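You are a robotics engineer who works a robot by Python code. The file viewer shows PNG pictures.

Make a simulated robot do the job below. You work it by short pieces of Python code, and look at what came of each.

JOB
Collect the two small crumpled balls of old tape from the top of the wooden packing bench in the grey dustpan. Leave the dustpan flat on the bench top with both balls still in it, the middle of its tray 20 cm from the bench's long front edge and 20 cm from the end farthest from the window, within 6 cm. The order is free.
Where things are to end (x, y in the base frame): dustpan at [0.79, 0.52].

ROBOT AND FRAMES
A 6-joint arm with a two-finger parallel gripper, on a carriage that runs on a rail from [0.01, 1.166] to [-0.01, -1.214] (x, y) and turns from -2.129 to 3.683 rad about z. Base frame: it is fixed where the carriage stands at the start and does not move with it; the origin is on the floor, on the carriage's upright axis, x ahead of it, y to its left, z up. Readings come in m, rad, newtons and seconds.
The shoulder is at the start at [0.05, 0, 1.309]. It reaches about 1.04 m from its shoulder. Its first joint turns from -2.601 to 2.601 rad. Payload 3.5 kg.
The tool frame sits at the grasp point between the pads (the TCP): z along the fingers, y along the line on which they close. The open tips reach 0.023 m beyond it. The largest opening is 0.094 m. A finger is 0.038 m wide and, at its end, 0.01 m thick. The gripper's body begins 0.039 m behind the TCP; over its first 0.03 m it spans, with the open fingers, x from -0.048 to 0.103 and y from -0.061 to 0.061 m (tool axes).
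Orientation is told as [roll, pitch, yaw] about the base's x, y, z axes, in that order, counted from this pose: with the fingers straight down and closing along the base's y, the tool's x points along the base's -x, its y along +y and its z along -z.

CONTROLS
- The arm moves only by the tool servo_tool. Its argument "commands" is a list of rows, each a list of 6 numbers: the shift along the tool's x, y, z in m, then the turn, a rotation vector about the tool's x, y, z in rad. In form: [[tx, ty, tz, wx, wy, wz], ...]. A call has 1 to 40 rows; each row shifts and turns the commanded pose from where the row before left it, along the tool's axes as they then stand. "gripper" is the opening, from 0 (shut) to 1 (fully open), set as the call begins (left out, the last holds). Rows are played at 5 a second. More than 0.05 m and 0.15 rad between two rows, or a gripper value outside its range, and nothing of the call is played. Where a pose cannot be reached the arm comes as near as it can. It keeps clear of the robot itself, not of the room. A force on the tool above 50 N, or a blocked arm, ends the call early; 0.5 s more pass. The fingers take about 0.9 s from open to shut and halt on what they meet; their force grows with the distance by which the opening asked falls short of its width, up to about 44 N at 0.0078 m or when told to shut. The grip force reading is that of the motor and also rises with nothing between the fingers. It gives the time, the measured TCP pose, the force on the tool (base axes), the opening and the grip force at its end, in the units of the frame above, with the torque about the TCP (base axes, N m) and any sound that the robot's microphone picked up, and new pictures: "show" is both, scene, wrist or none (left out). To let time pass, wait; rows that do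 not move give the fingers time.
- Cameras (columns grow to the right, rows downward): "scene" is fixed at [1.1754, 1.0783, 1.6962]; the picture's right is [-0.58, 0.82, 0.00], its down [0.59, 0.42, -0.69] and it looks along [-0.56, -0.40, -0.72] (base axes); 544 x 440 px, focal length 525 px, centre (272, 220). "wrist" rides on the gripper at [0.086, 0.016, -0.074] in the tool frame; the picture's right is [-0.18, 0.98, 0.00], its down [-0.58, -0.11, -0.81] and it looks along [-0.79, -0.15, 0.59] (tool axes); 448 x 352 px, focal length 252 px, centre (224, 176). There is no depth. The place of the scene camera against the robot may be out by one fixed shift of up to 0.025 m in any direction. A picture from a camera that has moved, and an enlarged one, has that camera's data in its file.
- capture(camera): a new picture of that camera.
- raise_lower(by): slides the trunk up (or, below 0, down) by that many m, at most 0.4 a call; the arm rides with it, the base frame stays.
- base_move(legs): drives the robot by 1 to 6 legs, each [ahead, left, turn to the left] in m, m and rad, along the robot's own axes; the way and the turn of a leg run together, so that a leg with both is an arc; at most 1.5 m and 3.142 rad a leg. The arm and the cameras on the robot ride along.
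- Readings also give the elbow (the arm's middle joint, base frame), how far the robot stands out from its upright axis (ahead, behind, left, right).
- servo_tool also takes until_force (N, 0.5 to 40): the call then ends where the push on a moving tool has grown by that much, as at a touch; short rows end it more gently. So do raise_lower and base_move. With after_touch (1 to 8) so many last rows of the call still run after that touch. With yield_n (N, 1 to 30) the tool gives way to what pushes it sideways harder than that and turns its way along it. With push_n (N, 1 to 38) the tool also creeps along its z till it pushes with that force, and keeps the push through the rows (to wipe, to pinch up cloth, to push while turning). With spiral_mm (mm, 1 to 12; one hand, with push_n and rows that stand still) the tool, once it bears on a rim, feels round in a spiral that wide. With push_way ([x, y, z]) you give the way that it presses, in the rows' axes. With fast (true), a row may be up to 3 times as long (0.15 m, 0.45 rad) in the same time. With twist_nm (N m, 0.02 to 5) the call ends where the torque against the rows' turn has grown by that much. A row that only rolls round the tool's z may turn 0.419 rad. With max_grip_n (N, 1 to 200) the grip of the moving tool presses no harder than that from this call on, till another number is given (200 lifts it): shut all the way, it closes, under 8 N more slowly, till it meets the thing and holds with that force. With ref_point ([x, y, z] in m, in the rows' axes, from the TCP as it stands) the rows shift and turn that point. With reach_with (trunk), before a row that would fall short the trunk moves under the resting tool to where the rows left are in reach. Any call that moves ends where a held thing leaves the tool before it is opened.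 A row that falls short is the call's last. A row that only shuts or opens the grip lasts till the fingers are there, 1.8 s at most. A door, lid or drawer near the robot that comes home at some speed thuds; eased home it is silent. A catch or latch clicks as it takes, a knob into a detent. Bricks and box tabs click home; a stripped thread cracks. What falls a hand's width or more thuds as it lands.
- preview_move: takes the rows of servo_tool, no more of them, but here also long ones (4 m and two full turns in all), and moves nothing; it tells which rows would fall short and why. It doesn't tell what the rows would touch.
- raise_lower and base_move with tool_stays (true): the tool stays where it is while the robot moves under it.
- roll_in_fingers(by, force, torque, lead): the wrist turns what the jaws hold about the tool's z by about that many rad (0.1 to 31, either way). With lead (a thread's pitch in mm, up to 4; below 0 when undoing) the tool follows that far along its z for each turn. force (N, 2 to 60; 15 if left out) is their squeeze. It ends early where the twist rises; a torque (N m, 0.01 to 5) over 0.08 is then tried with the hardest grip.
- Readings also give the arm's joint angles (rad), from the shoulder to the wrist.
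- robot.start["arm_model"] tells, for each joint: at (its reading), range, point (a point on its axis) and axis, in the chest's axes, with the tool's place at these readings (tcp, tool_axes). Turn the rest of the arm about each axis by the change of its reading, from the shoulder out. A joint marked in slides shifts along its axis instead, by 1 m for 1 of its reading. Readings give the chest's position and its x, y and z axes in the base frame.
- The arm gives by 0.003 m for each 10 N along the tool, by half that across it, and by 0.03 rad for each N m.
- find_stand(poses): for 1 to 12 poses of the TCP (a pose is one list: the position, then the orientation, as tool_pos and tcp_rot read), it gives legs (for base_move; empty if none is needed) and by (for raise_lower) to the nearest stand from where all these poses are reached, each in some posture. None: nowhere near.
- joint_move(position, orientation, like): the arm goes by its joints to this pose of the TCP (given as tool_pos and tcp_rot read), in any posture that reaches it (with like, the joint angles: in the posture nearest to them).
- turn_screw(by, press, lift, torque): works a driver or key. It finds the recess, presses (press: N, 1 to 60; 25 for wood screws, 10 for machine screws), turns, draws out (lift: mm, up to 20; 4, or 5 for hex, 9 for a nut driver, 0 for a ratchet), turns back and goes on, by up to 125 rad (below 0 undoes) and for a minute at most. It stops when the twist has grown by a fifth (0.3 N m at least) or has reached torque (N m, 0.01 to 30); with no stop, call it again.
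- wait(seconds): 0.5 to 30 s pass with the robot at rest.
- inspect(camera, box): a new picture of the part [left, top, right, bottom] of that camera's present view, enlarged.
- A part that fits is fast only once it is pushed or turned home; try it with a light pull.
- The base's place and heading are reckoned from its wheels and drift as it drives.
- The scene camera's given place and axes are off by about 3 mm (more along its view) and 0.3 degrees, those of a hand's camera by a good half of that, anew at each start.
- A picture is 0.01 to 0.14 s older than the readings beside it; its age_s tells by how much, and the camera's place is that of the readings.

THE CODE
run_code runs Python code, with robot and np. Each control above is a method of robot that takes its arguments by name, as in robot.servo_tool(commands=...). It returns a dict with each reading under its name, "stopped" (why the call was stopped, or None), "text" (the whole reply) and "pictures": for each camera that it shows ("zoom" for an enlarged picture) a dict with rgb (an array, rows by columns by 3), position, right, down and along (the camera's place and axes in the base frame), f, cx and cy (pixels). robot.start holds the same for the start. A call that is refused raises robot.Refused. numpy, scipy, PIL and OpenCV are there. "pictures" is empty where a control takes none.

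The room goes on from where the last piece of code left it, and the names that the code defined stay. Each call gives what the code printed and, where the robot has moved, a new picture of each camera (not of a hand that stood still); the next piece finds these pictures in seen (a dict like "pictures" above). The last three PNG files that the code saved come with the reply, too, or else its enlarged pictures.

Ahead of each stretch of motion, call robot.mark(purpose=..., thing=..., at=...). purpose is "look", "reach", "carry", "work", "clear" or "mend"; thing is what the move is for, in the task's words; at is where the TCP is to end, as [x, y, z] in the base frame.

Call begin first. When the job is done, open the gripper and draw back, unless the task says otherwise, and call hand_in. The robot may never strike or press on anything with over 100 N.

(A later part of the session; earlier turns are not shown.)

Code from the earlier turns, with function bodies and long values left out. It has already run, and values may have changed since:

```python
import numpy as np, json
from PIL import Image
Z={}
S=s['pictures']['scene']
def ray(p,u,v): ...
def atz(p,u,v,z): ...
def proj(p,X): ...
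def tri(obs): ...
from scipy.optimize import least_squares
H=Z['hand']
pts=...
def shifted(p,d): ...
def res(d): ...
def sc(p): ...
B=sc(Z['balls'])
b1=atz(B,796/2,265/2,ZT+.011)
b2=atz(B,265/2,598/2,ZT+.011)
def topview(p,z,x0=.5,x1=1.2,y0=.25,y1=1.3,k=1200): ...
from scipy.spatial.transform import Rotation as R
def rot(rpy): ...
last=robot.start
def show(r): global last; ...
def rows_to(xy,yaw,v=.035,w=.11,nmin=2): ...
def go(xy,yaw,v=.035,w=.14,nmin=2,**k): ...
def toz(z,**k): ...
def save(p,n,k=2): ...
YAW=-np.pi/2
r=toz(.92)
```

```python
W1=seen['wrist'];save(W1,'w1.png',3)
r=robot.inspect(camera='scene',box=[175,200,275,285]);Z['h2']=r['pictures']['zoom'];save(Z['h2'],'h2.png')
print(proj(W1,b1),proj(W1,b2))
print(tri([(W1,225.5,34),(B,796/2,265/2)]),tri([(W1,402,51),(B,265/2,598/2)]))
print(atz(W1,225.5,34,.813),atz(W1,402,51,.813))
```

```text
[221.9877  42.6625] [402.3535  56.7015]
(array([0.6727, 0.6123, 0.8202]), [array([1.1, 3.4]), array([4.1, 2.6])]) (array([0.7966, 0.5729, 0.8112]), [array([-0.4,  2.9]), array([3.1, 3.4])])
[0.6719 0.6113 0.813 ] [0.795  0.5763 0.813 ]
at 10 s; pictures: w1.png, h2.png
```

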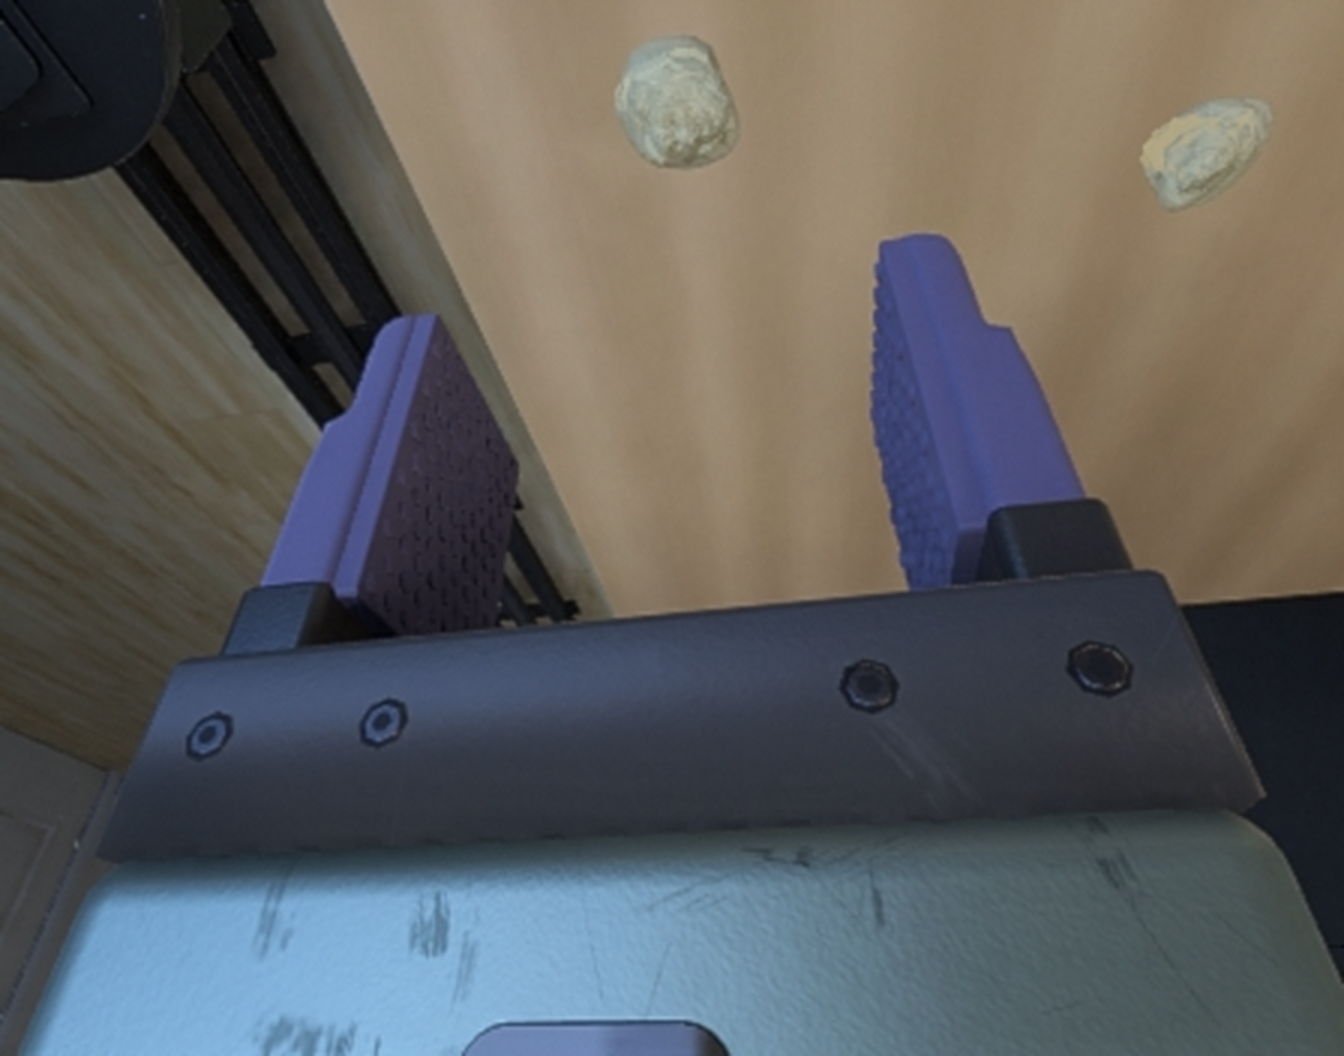

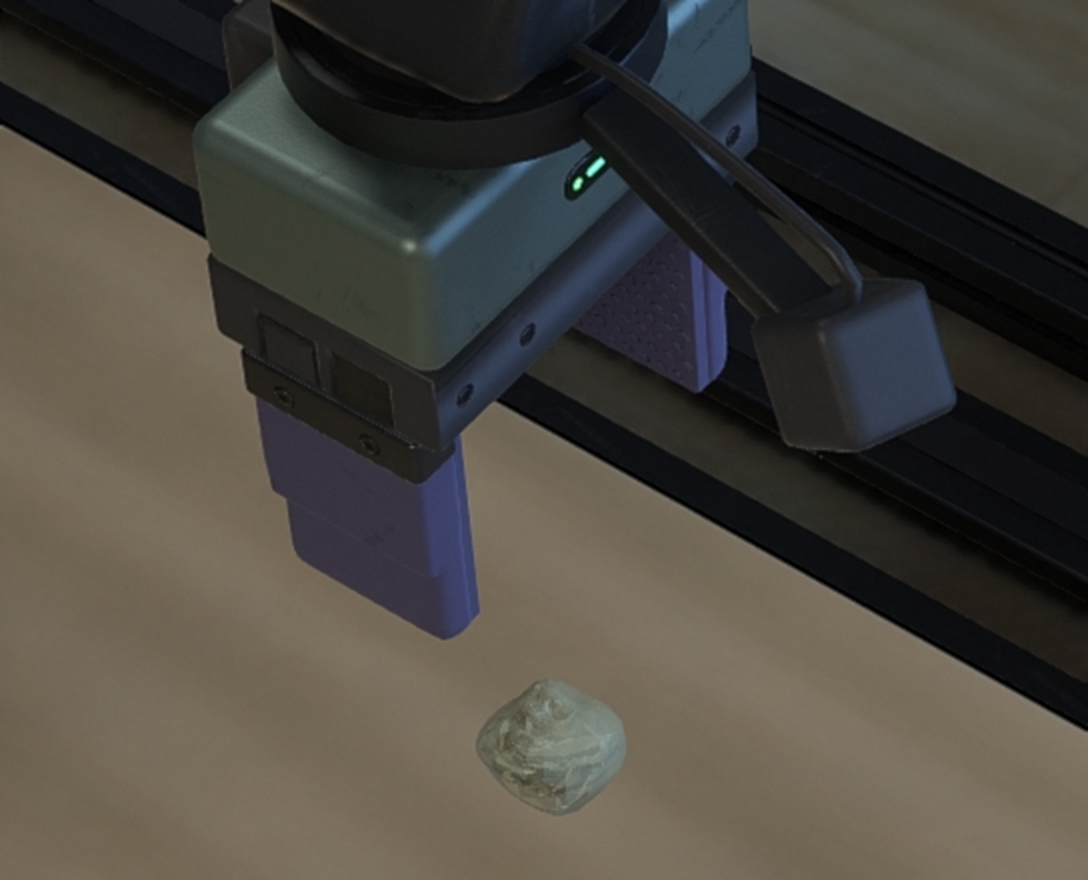

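```python
T=np.array(last['tool_pos'])
pts2=[(T+[.033,.019,-.023],(480,614)),(T+[-.033,.019,-.023],(697,393)),(T+[.042,-.018,-.023],(297,556)),(T+[.042,.018,-.023],(447,640))]
def res2(d): return np.concatenate([(proj(shifted(H,d),X)-np.array(uv)/2)*.5 for X,uv in pts]+[proj(shifted(Z['h2'],d),X)-np.array(uv)/2 for X,uv in pts2]+[d*30])
o=least_squares(res2,np.zeros(3));print(o.x,o.fun)
dS=o.x.copy();B=sc(Z['balls']);P=sc(Z['pan'])
print(tri([(W1,225.5,34),(B,796/2,265/2)]),tri([(W1,402,51),(B,265/2,598/2)]))
for z in (.795,.8,.805,.81):
    print(z,'front w',atz(W1,327/3,2/3,z),atz(W1,612/3,612/3,z),'s',atz(sc(S),459/3,603/3,z),atz(sc(Z['h2']),1086/2,731/2,z),'end w',atz(W1,1340/3,594/3,z))
```

```text
[-0.0034  0.0055 -0.0121] [ 0.3077 -0.1252  1.7303 -0.8446 -0.5656  0.0007 -0.4174 -0.6145  0.1701
 -0.9009 -0.4989  2.1207  0.5747 -0.5597 -0.7263  0.1644 -0.1027  0.1635
 -0.363 ]
(array([0.6721, 0.6125, 0.816 ]), [array([0.1, 0.3]), array([0.3, 0.1])]) (array([0.7976, 0.5737, 0.8088]), [array([ 0., -0.]), array([-0.2, -0.2])])
0.795 front w [0.5965 0.6391 0.795 ] [0.5922 0.3583 0.795 ] s [0.5913 0.3197 0.795 ] [0.593  0.6888 0.795 ] end w [0.9583 0.3068 0.795 ]
0.8 front w [0.5987 0.6405 0.8   ] [0.5945 0.3667 0.8   ] s [0.5946 0.324  0.8   ] [0.5962 0.691  0.8   ] end w [0.9514 0.3166 0.8   ]
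0.805 front w [0.6009 0.6418 0.805 ] [0.5969 0.3752 0.805 ] s [0.5979 0.3283 0.805 ] [0.5995 0.6932 0.805 ] end w [0.9445 0.3263 0.805 ]
0.81 front w [0.6032 0.6432 0.81  ] [0.5992 0.3836 0.81  ] s [0.6011 0.3326 0.81  ] [0.6027 0.6954 0.81  ] end w [0.9376 0.3361 0.81  ]
at 10 s; pictures: none, as the robot has not moved
```

```python
b1=np.array([.672,.612,.814]);b2=np.array([.7965,.575,.812])
robot.mark(purpose='reach',thing='first ball of old tape',at=[.672,.612,.828])
r=toz(.828,until_force=5)
W2=robot.capture(camera='wrist')['pictures']['wrist'];save(W2,'w2.png')
if r['stopped'] is None:
    r=go(b1,YAW,nmin=2,gripper=0.0,max_grip_n=10)
    print(r['text'])
```

```text
{'stopped': None, 't': 16.2, 'tool_pos': [0.6699, 0.606, 0.8271], 'tcp_rot': [0.005, -0.001, -1.57], 'ft_force': [-0.2, -0.3, 0.0], 'wrist_torque': [0.02, 0.0, 0.0], 'opening': 0.066, 'gripper_force': 0.1} []
{'stopped': None, 't': 17.6, 'tool_pos': [0.6719, 0.6129, 0.8285], 'tcp_rot': [-0.006, -0.001, -1.569], 'ft_force': [0.5, -0.4, 0.4], 'wrist_torque': [-0.01, 0.03, -0.01], 'opening': 0.0482, 'gripper_force': 0.1} []
t: 17.6
tool_pos: [0.6719, 0.6129, 0.8285]
tcp_rot: [-0.006, -0.001, -1.569]
ft_force: [0.5, -0.4, 0.4]
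wrist_torque: [-0.01, 0.03, -0.01]
opening: 0.0482
gripper_force: 0.1
joint angles: [-0.003, 0.0, 0.106, 0.112, -0.002, -1.578, 1.571]
elbow: [0.5689, 0.6119, 0.9995]
joints allow a turn about the tool's z of: [1.396, -4.538]
trunk travel left (down, up): [-0.525, 0.445]
robot x, y, heading: [0.0059, 0.6124, 0.001]
stands out: [0.716, 0.287, 0.765, 2.037]
chest position: [0.0039, 0.6113, 0.9997]
chest axes: [[1.0, 0.0, 0.0], [0.0, 1.0, 0.0], [0.0, 0.0, 1.0]]
at 18 s; pictures: scene, wrist, w2.png
```

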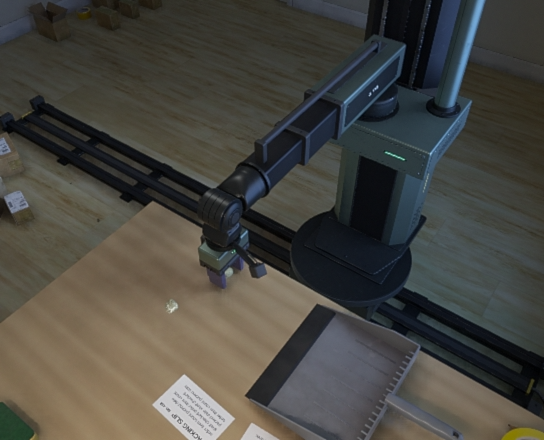

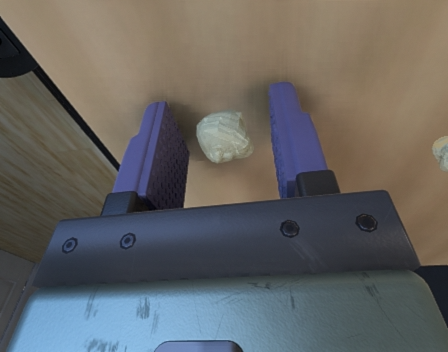

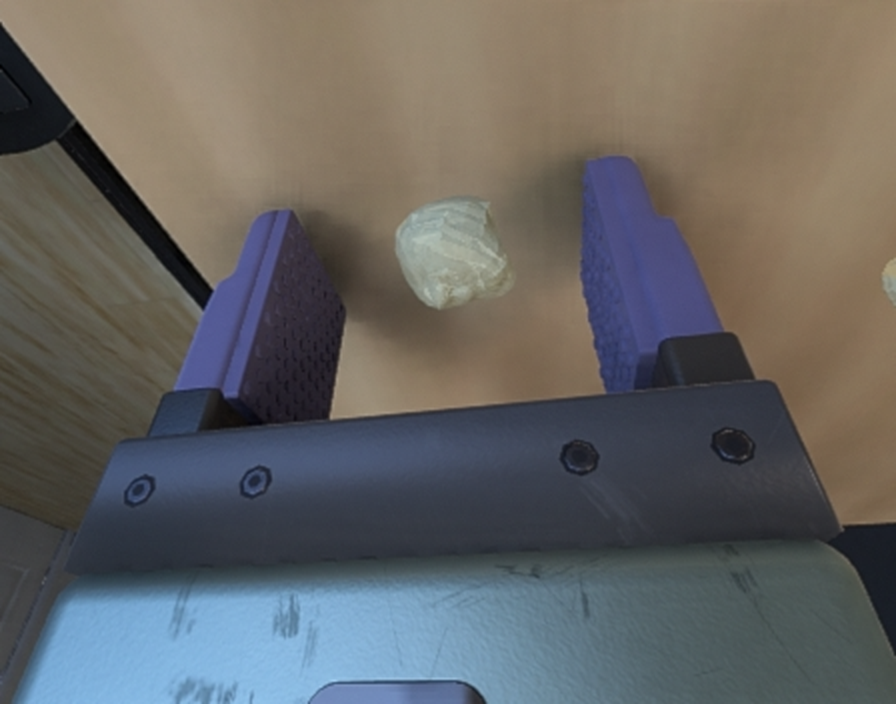

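```python
print(tri([(W1,225.5,34),(W2,453/2,251/2),(B,796/2,265/2)]))
r=show(robot.servo_tool(commands=[[0]*6],gripper=0.0,max_grip_n=10))
```

```text
(array([0.6709, 0.6111, 0.812 ]), [array([-1.4, -0.2]), array([0.9, 2.5]), array([0.2, 2.6])])
{'stopped': None, 't': 19.2, 'tool_pos': [0.6718, 0.6129, 0.8285], 'tcp_rot': [-0.006, -0.001, -1.569], 'ft_force': [-0.1, -0.6, 0.4], 'wrist_torque': [0.03, 0.0, -0.01], 'opening': 0.0276, 'gripper_force': 11.3} []
at 19 s; pictures: scene, wrist
```

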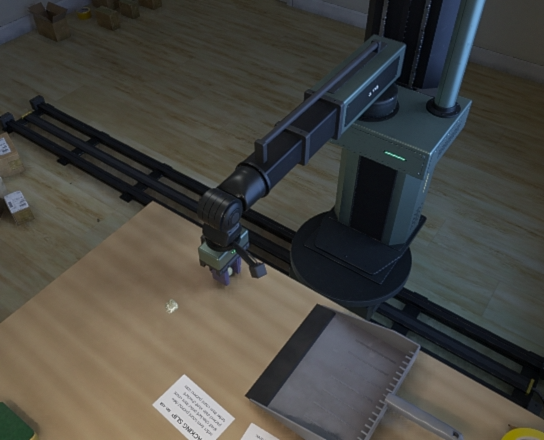

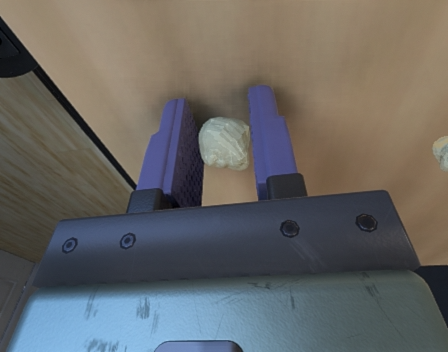

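```python
ZT=.80
for n,(u,v),h in [('lipA',(381,249),0),('lipB',(46,677),0),('rampA',(467,295),.002),('rampB',(153,724),.002),('backA floor',(812,497),.002)]+[('backA top',(858,444),h) for h in (.05,.06)]+[('h root',(708,682),h) for h in (.05,.06)]:
    print(n,atz(P,u/2,v/2,ZT+h))
robot.mark(purpose='carry',thing='first ball of old tape',at=[.71,.925,.833])
r=toz(.875)
assert r['stopped'] is None and r['opening']>.015
r=go([.71,.925],YAW)
r=robot.inspect(camera='scene',box=[240,280,440,440]);Z['p2']=r['pictures']['zoom'];save(Z['p2'],'p2.png')
```

```text
lipA [0.6193 0.8054 0.8   ]
lipB [0.8597 0.8046 0.8   ]
rampA [0.6194 0.8487 0.802 ]
rampB [0.852  0.8492 0.802 ]
backA floor [0.6225 1.0108 0.802 ]
backA top [0.6212 1.0195 0.85  ]
backA top [0.6278 1.0203 0.86  ]
h root [0.7417 1.0157 0.85  ]
h root [0.7469 1.0165 0.86  ]
{'stopped': None, 't': 20.4, 'tool_pos': [0.6717, 0.6136, 0.8747], 'tcp_rot': [-0.006, 0.001, -1.569], 'ft_force': [-0.9, -0.7, -0.4], 'wrist_torque': [-0.01, -0.01, 0.03], 'opening': 0.0275, 'gripper_force': 11.0} []
{'stopped': None, 't': 23.5, 'tool_pos': [0.7108, 0.9258, 0.874], 'tcp_rot': [-0.001, 0.001, -1.569], 'ft_force': [0.3, -0.1, 0.1], 'wrist_torque': [0.01, -0.01, -0.01], 'opening': 0.0275, 'gripper_force': 11.1} []
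at 23 s; pictures: scene, wrist, p2.png
```

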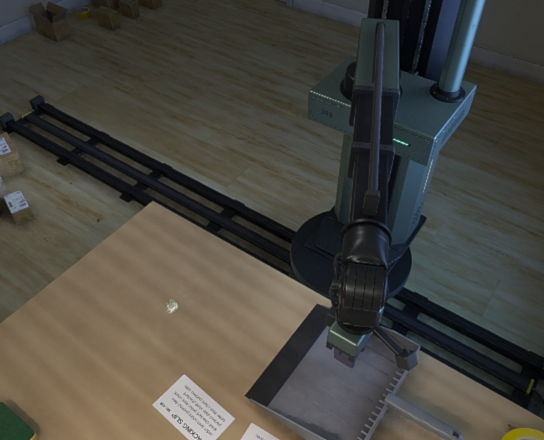

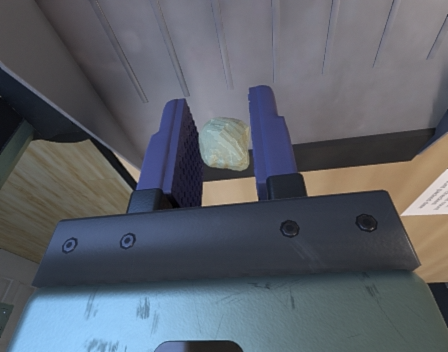

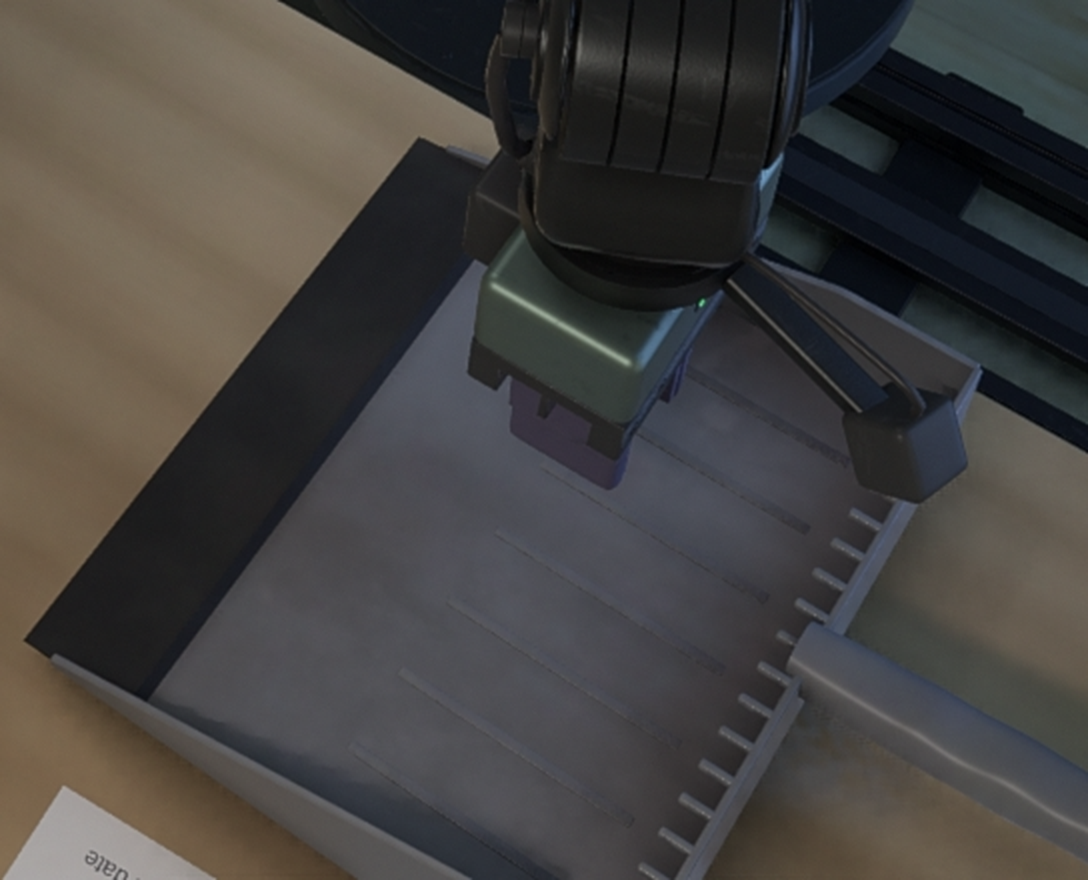

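```python
W3=seen['wrist'];P2=sc(Z['p2'])
zz=[]
for a,b in [((279,80),(497,534)),((324,73),(451,602)),((370,66),(402,673))]:
    X=tri([(W3,*a),(P2,b[0]/2,b[1]/2)]);print(X);zz.append(X[0][2])
assert .797<np.mean(zz)<.81
r=toz(.832,until_force=3)
robot.mark(purpose='clear',thing='first ball of old tape',at=[.71,.925,.875])
r=show(robot.servo_tool(commands=[[0]*6],gripper=.6))
```

```text
(array([0.7425, 0.9117, 0.8053]), [array([-0.7,  1.3]), array([0.4, 1.2])])
(array([0.7707, 0.9111, 0.8039]), [array([-0.3,  0.6]), array([0.2, 0.5])])
(array([0.799 , 0.9098, 0.8017]), [array([ 0.3, -0.4]), array([-0.2, -0.4])])
{'stopped': None, 't': 26.6, 'tool_pos': [0.7111, 0.9236, 0.8331], 'tcp_rot': [-0.001, 0.001, -1.569], 'ft_force': [1.1, -0.2, 0.4], 'wrist_torque': [0.0, -0.01, -0.02], 'opening': 0.0275, 'gripper_force': 10.7} []
{'stopped': None, 't': 27.3, 'tool_pos': [0.7111, 0.9235, 0.8332], 'tcp_rot': [-0.001, 0.001, -1.569], 'ft_force': [-0.1, 0.3, 0.3], 'wrist_torque': [-0.05, -0.03, 0.01], 'opening': 0.0562, 'gripper_force': 0.0} []
at 28 s; pictures: scene, wrist
```

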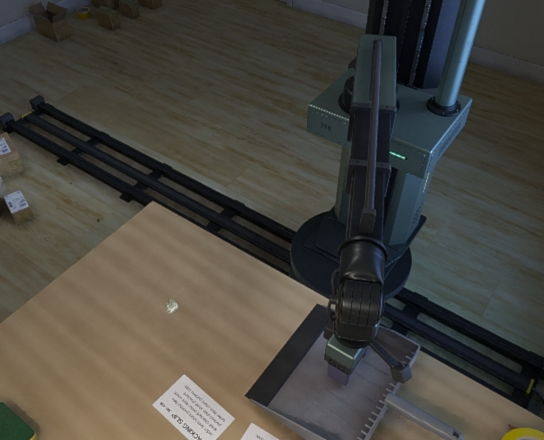

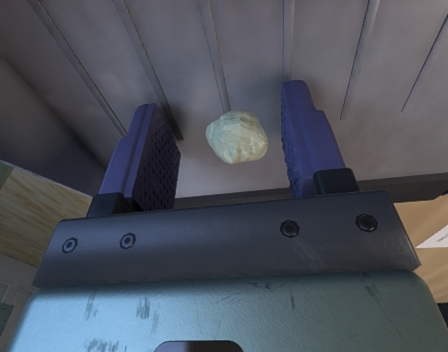

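```python
r=toz(.875)
assert r['stopped'] is None
robot.mark(purpose='reach',thing='second ball of old tape',at=[.796,.575,.828])
r=go([.796,.575],YAW)
W4=robot.capture(camera='wrist')['pictures']['wrist'];save(W4,'w4.png');print(proj(W4,b2)*2)
```

```text
{'stopped': None, 't': 29.2, 'tool_pos': [0.7103, 0.925, 0.8748], 'tcp_rot': [-0.001, 0.001, -1.569], 'ft_force': [0.3, 0.0, 0.6], 'wrist_torque': [0.03, -0.03, 0.01], 'opening': 0.0562, 'gripper_force': 0.0} []
{'stopped': None, 't': 32.5, 'tool_pos': [0.7941, 0.5737, 0.8737], 'tcp_rot': [0.003, -0.001, -1.579], 'ft_force': [-0.2, 0.3, -0.1], 'wrist_torque': [0.0, -0.01, -0.03], 'opening': 0.0562, 'gripper_force': 0.0} []
[454.8345 153.0933]
at 32 s; pictures: scene, wrist, w4.png
```

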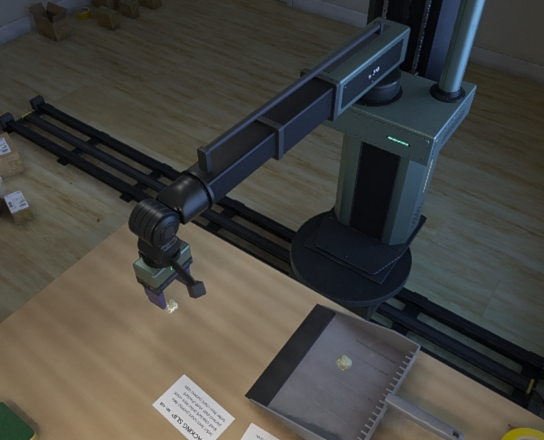

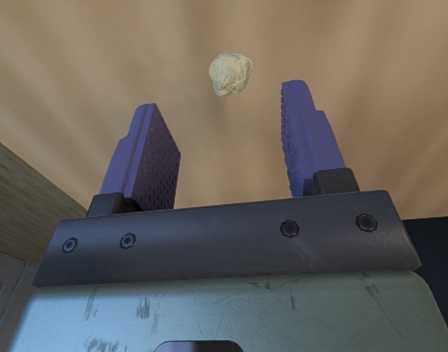

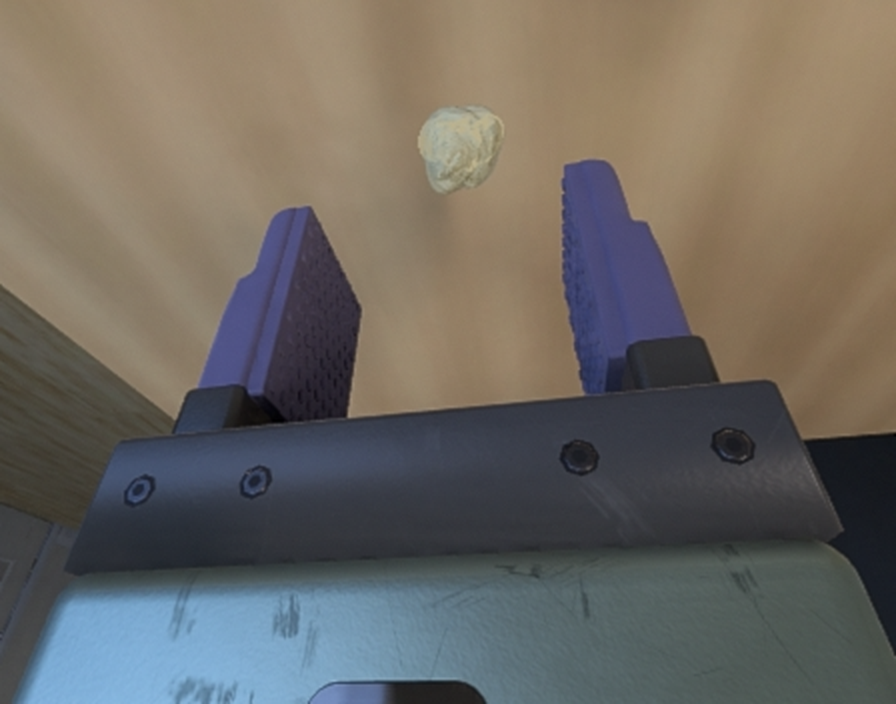

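```python
print(tri([(W1,402,51),(W4,230.5,73.5),(B,265/2,598/2)]))
r=toz(.828)
assert r['stopped'] is None
r=show(robot.servo_tool(commands=[[0]*6],gripper=0.0,max_grip_n=10))
```

```text
(array([0.7978, 0.5738, 0.8085]), [array([ 0.3, -0.5]), array([-0.6,  1.1]), array([-0.3,  0.9])])
{'stopped': None, 't': 33.4, 'tool_pos': [0.795, 0.5737, 0.8283], 'tcp_rot': [0.003, -0.001, -1.579], 'ft_force': [0.1, -0.3, -0.2], 'wrist_torque': [0.01, -0.02, -0.01], 'opening': 0.0562, 'gripper_force': 0.1} []
{'stopped': None, 't': 35.9, 'tool_pos': [0.7941, 0.5739, 0.8284], 'tcp_rot': [0.003, -0.001, -1.579], 'ft_force': [1.0, -0.9, 3.0], 'wrist_torque': [-0.04, 0.03, 0.02], 'opening': 0.0253, 'gripper_force': 6.2} []
at 36 s; pictures: scene, wrist
```

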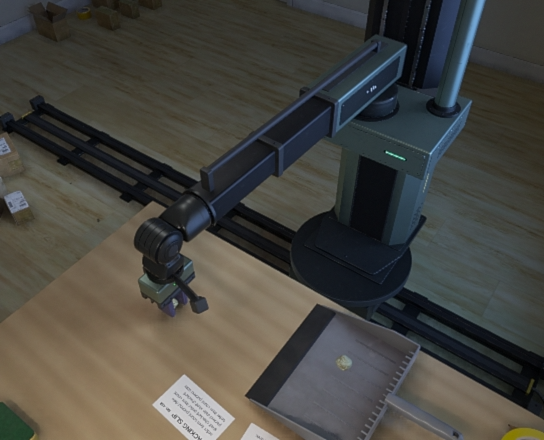

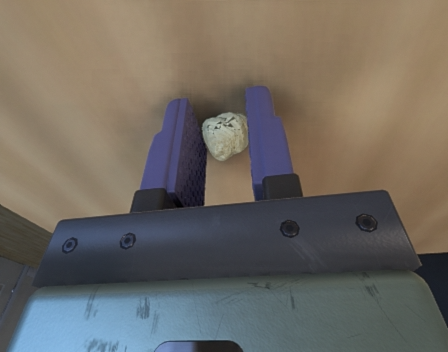

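```python
robot.mark(purpose='carry',thing='second ball of old tape',at=[.78,.925,.832])
r=toz(.875)
print(atz(sc(seen['scene']),344,362.5,.815))
```

```text
{'stopped': None, 't': 37.1, 'tool_pos': [0.7936, 0.5749, 0.8748], 'tcp_rot': [0.003, -0.001, -1.579], 'ft_force': [0.2, 0.7, -0.2], 'wrist_torque': [0.03, 0.03, -0.03], 'opening': 0.0253, 'gripper_force': 6.3} []
[0.7099 0.9177 0.815 ]
at 37 s; pictures: scene, wrist
```

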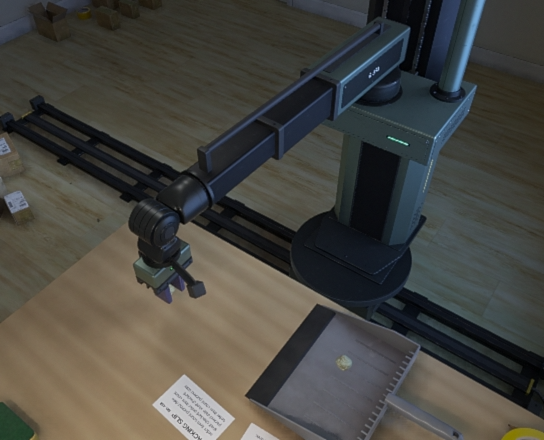

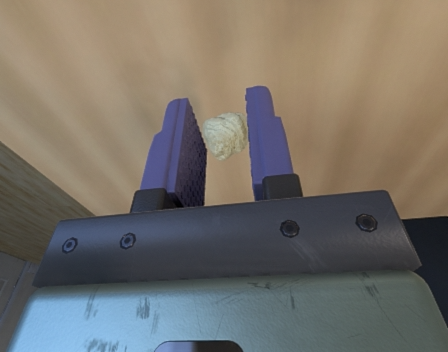

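```python
r=go([.78,.927],YAW)
assert r['stopped'] is None and r['opening']>.015
r=toz(.832,until_force=3)
robot.mark(purpose='clear',thing='second ball of old tape',at=[.78,.927,.925])
r=show(robot.servo_tool(commands=[[0]*6],gripper=.52))
```

```text
{'stopped': None, 't': 40.5, 'tool_pos': [0.7808, 0.9257, 0.8752], 'tcp_rot': [-0.001, 0.001, -1.569], 'ft_force': [0.0, 0.1, 0.1], 'wrist_torque': [0.01, -0.02, 0.0], 'opening': 0.0253, 'gripper_force': 5.9} []
{'stopped': 'the force on the tool changed by as much as was asked; the commanded pose is now the measured one', 't': 44.0, 'tool_pos': [0.7798, 0.925, 0.8338], 'tcp_rot': [-0.001, 0.001, -1.571], 'ft_force': [0.1, 0.6, 1.8], 'wrist_torque': [-0.02, 0.06, -0.02], 'opening': 0.0253, 'gripper_force': 6.5} []
{'stopped': None, 't': 45.2, 'tool_pos': [0.7798, 0.925, 0.8337], 'tcp_rot': [-0.001, 0.001, -1.571], 'ft_force': [-0.6, -0.1, -0.1], 'wrist_torque': [-0.02, 0.02, -0.02], 'opening': 0.0492, 'gripper_force': 0.0} []
at 45 s; pictures: scene, wrist
```

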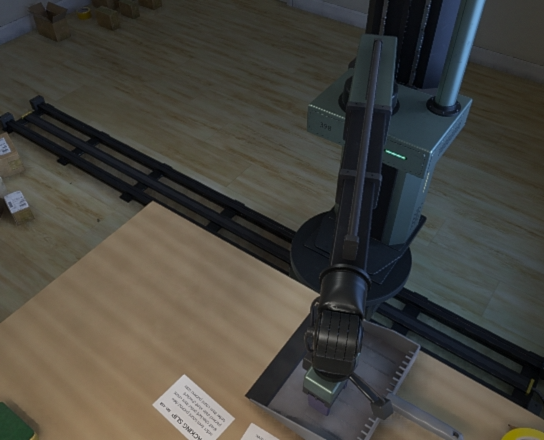

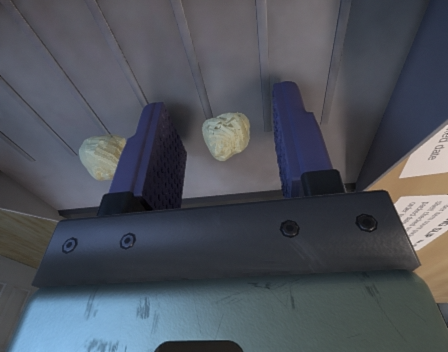

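```python
HH=sc(Z['handle'])
for z in (.845,.85,.855,.86,.87): print(z,atz(HH,145/2,365/2,z),atz(HH,945/2,818/2,z))
r=toz(.915)
assert r['stopped'] is None
robot.mark(purpose='reach',thing='grey dustpan',at=[.741,1.052,.845])
r=go([.741,1.052],YAW,gripper=.68)
W5=robot.capture(camera='wrist')['pictures']['wrist'];save(W5,'w5.png',3)
```

```text
0.845 [0.7376 1.0136 0.845 ] [0.7333 1.1316 0.845 ]
0.85 [0.7402 1.014  0.85  ] [0.7359 1.1314 0.85  ]
0.855 [0.7428 1.0144 0.855 ] [0.7385 1.1311 0.855 ]
0.86 [0.7454 1.0149 0.86  ] [0.7411 1.1308 0.86  ]
0.87 [0.7506 1.0157 0.87  ] [0.7463 1.1302 0.87  ]
{'stopped': None, 't': 46.5, 'tool_pos': [0.7807, 0.9259, 0.9161], 'tcp_rot': [-0.001, 0.001, -1.571], 'ft_force': [0.1, -0.6, -0.8], 'wrist_torque': [0.04, -0.03, 0.0], 'opening': 0.0492, 'gripper_force': 0.1} []
{'stopped': None, 't': 48.1, 'tool_pos': [0.7407, 1.0523, 0.9144], 'tcp_rot': [-0.001, -0.001, -1.571], 'ft_force': [-0.1, -0.2, 1.2], 'wrist_torque': [-0.01, 0.02, -0.05], 'opening': 0.0641, 'gripper_force': 0.1} []
at 48 s; pictures: scene, wrist, w5.png
```

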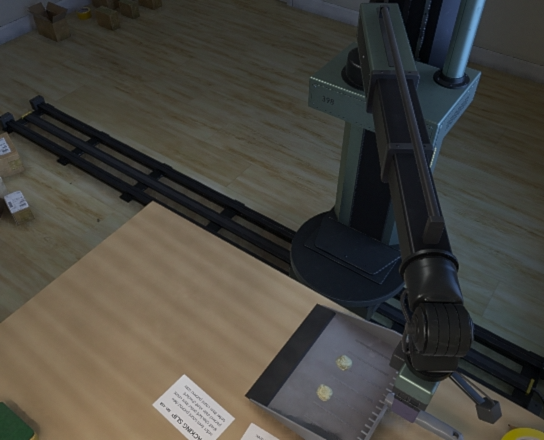

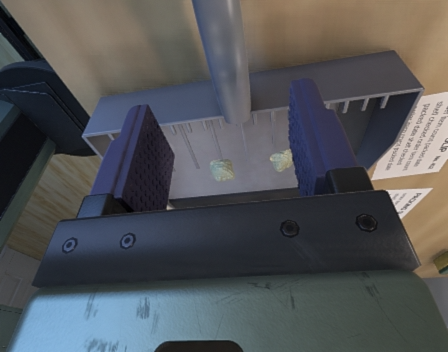

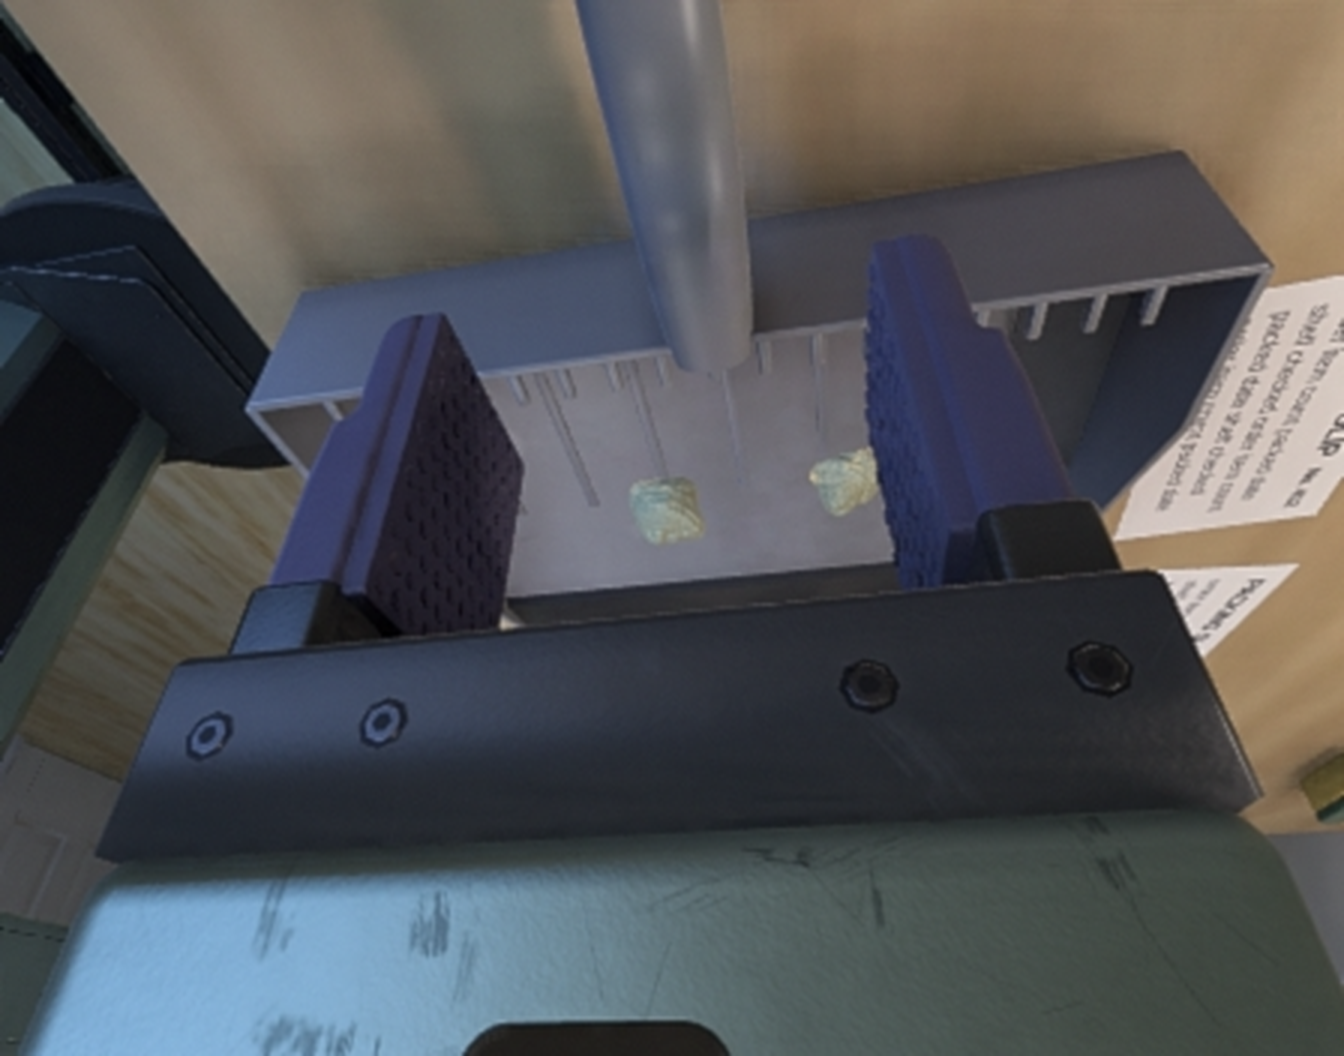

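```python
print('cornerA top',tri([(W5,247/3,408/3),(P,858/2,444/2)]))
print('root top',tri([(W5,712/3,372/3),(HH,143/2,363/2)]))
for z in (.85,): print('corners',atz(W5,247/3,408/3,z),atz(W5,1272/3,266/3,z))
print('bottom',atz(W5,302/3,292/3,.8),atz(W5,1184/3,151/3,.8))
for z in (.84,.845,.85,.855):
    print(z,'axis wrist',atz(W5,649/3,1/3,z),atz(W5,690/3,230/3,z),'scene',atz(HH,300/2,480/2,z),atz(HH,560/2,640/2,z))
print('balls',tri([(W5,667/3,511/3),(sc(seen['scene']),344,362.5)]),tri([(W5,846/3,481/3),(sc(seen['scene']),324.5,393)]))
```

```text
cornerA top (array([0.6196, 1.019 , 0.8461]), [array([-1.2,  0.3]), array([-0.8,  0.7])])
root top (array([0.7419, 1.0141, 0.852 ]), [array([-0.7,  0.7]), array([-0.1,  2.5])])
corners [0.6245 1.0224 0.85  ] [0.8614 1.0207 0.85  ]
bottom [0.6227 1.0206 0.8   ] [0.8634 1.0186 0.8   ]
0.84 axis wrist [0.7425 1.0881 0.84  ] [0.7423 1.0447 0.84  ] scene [0.7378 1.0389 0.84  ] [0.738  1.0787 0.84  ]
0.845 axis wrist [0.743  1.0898 0.845 ] [0.7428 1.0478 0.845 ] scene [0.7404 1.0392 0.845 ] [0.7406 1.0787 0.845 ]
0.85 axis wrist [0.7434 1.0915 0.85  ] [0.7432 1.051  0.85  ] scene [0.743  1.0395 0.85  ] [0.7432 1.0787 0.85  ]
0.855 axis wrist [0.7439 1.0931 0.855 ] [0.7437 1.0541 0.855 ] scene [0.7456 1.0397 0.855 ] [0.7457 1.0788 0.855 ]
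balls (array([0.7121, 0.9184, 0.8174]), [array([-0.6,  0.5]), array([-0.1,  0.4])]) (array([0.7789, 0.9185, 0.8121]), [array([ 0.2, -0.2]), array([ 0. , -0.2])])
at 48 s; pictures: none, as the robot has not moved
```

```python
robot.mark(purpose='reach',thing='grey dustpan',at=[.742,1.052,.849])
r=toz(.849)
assert r['stopped'] is None
r=show(robot.servo_tool(commands=[[0]*6],gripper=0.0,max_grip_n=40))
W6=robot.capture(camera='wrist')['pictures']['wrist'];save(W6,'w6.png',2)
```

```text
{'stopped': None, 't': 49.5, 'tool_pos': [0.7408, 1.0527, 0.8489], 'tcp_rot': [-0.001, 0.001, -1.571], 'ft_force': [0.0, 0.5, 0.3], 'wrist_torque': [0.0, 0.0, 0.0], 'opening': 0.0641, 'gripper_force': 0.1} []
{'stopped': None, 't': 50.6, 'tool_pos': [0.7408, 1.0528, 0.8484], 'tcp_rot': [-0.001, 0.001, -1.569], 'ft_force': [0.0, 0.3, 0.0], 'wrist_torque': [0.03, -0.01, 0.0], 'opening': 0.0216, 'gripper_force': 44.2} []
at 51 s; pictures: scene, wrist, w6.png
```

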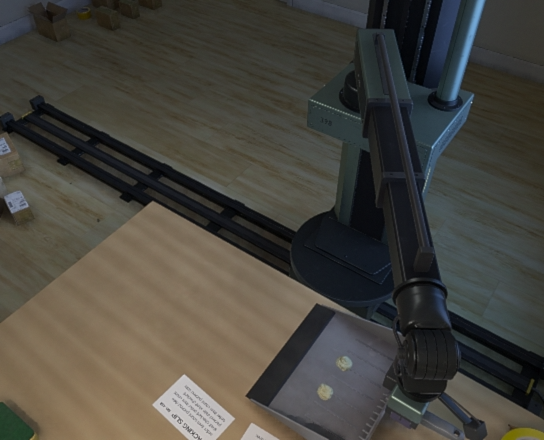

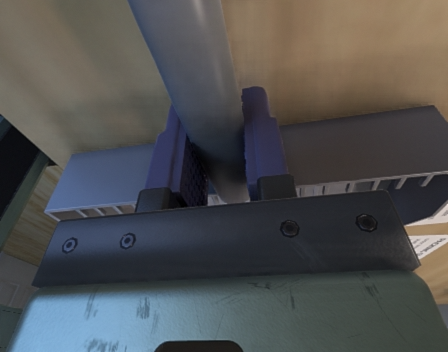

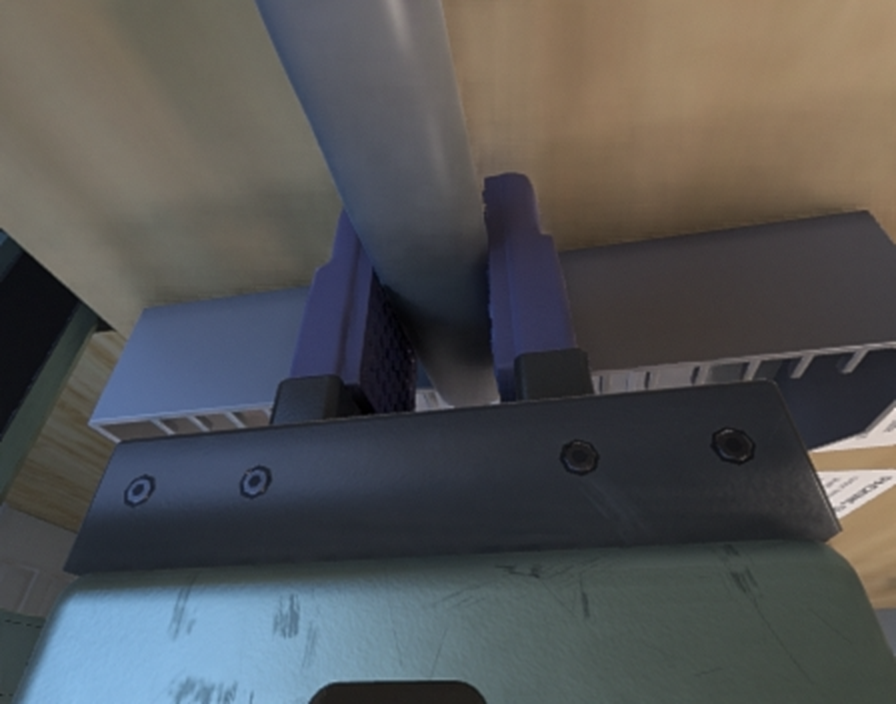

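```python
Z['pa']=robot.inspect(camera='scene',box=[230,280,430,440])['pictures']['zoom'];save(Z['pa'],'pa.png')
robot.mark(purpose='carry',thing='grey dustpan',at=[.792,.661,.849])
r=toz(.874)
Z['pb']=robot.inspect(camera='scene',box=[230,280,430,440])['pictures']['zoom'];save(Z['pb'],'pb.png')
for X in ([.6193,.8054,.8],[.8597,.8046,.8]): print(proj(sc(Z['pb']),X)*2,proj(sc(Z['pb']),np.array(X)+[0,0,last['tool_pos'][2]-.8484])*2)
```

```text
{'stopped': None, 't': 51.6, 'tool_pos': [0.7415, 1.0507, 0.8756], 'tcp_rot': [-0.003, 0.006, -1.572], 'ft_force': [0.1, -0.7, -2.9], 'wrist_torque': [0.25, 0.01, 0.01], 'opening': 0.0216, 'gripper_force': 44.0} []
[474.6169 138.4715] [479.2586  95.5091]
[ 80.9477 641.3119] [ 77.7526 602.8267]
at 52 s; pictures: scene, wrist, pa.png, pb.png
```

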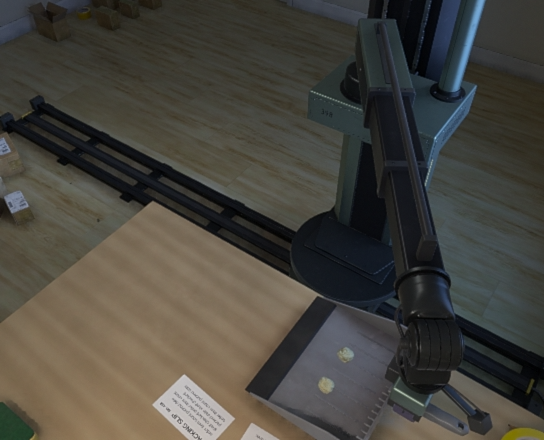

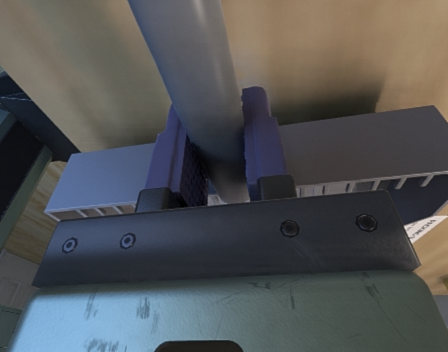

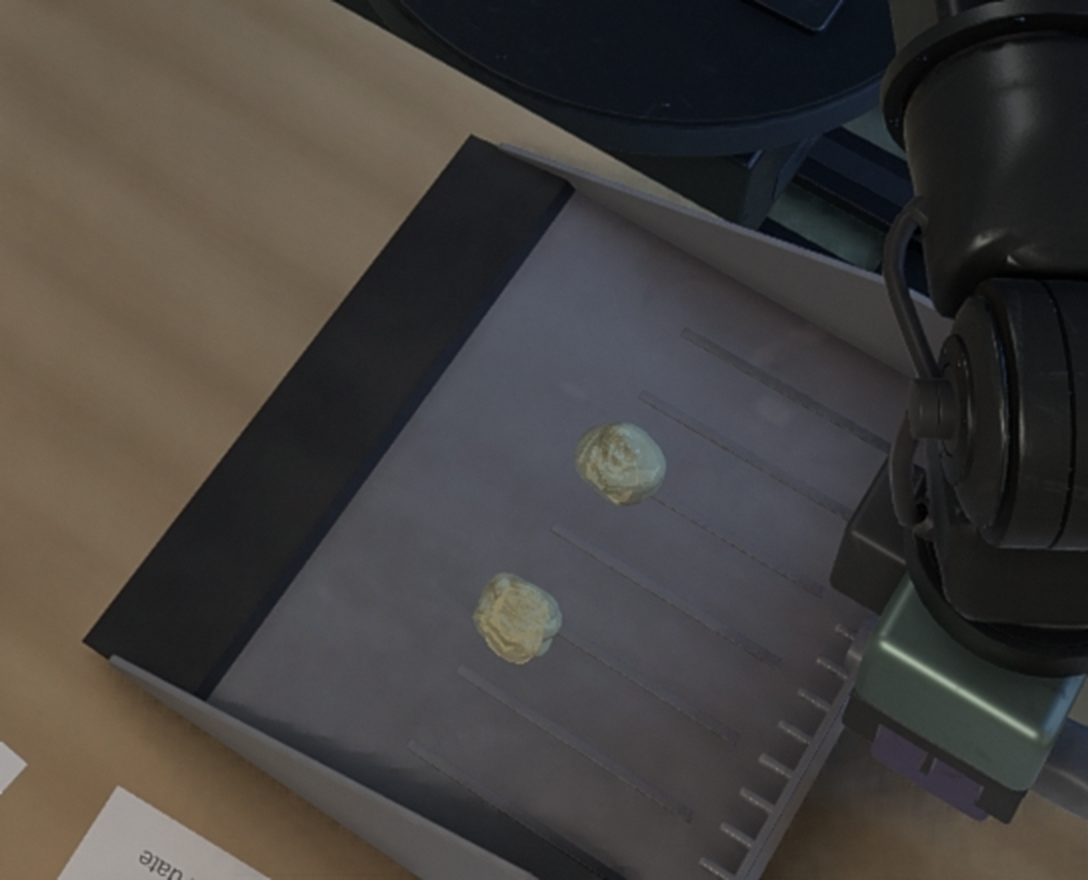

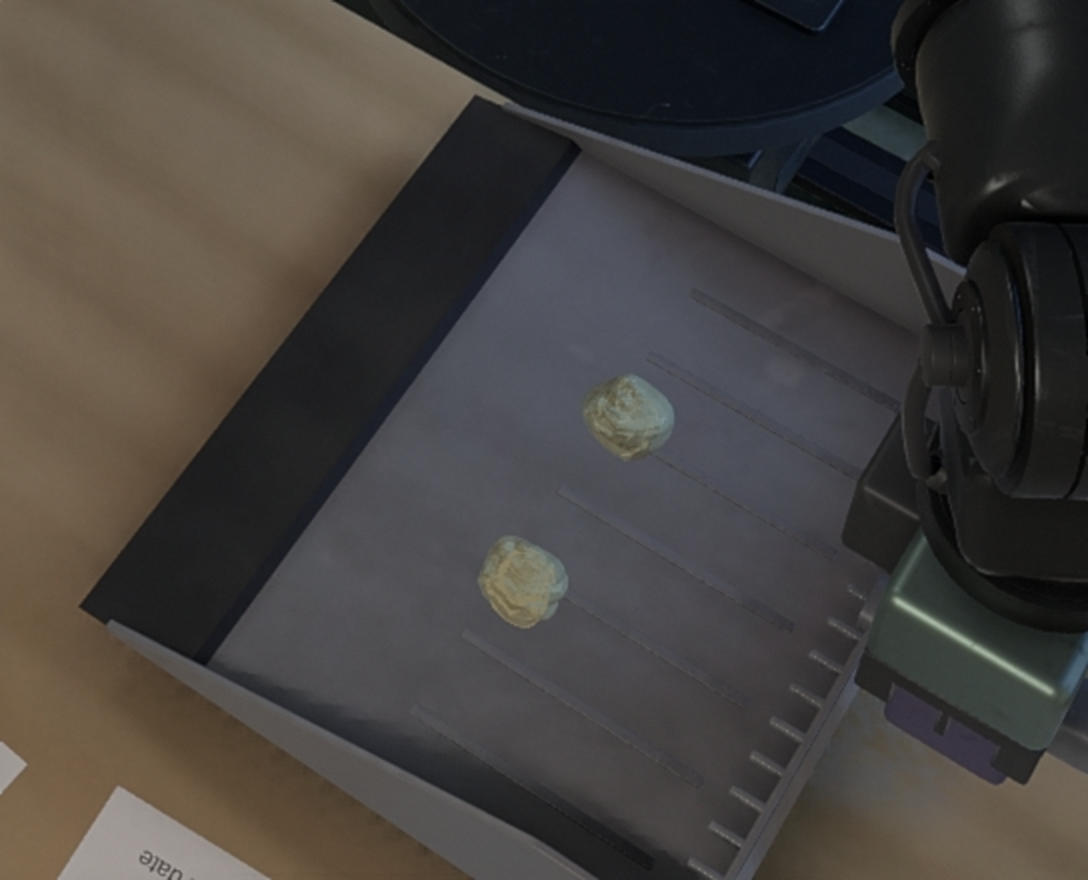

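```python
r=go([.792,.661],YAW,v=.022)
assert r['stopped'] is None
r=toz(.848,until_force=4)
Z['pc']=robot.inspect(camera='scene',box=[60,190,290,376])['pictures']['zoom'];save(Z['pc'],'pc.png')
```

```text
{'stopped': None, 't': 56.2, 'tool_pos': [0.7851, 0.728, 0.8745], 'tcp_rot': [-0.001, -0.003, -1.568], 'ft_force': [-0.4, -0.2, -1.6], 'wrist_torque': [0.31, -0.01, 0.0], 'opening': 0.0216, 'gripper_force': 44.0} ["out of reach, approached as far as the arm can: row 19 (row 19: the arm can't take that pose from this posture; short by 0.021 m and 0.0 rad)"]
{'stopped': None, 't': 58.3, 'tool_pos': [0.7829, 0.7281, 0.8484], 'tcp_rot': [-0.001, -0.003, -1.568], 'ft_force': [0.4, 1.1, -2.3], 'wrist_torque': [0.24, -0.06, -0.02], 'opening': 0.0216, 'gripper_force': 44.4} []
at 58 s; pictures: scene, wrist, pc.png
```

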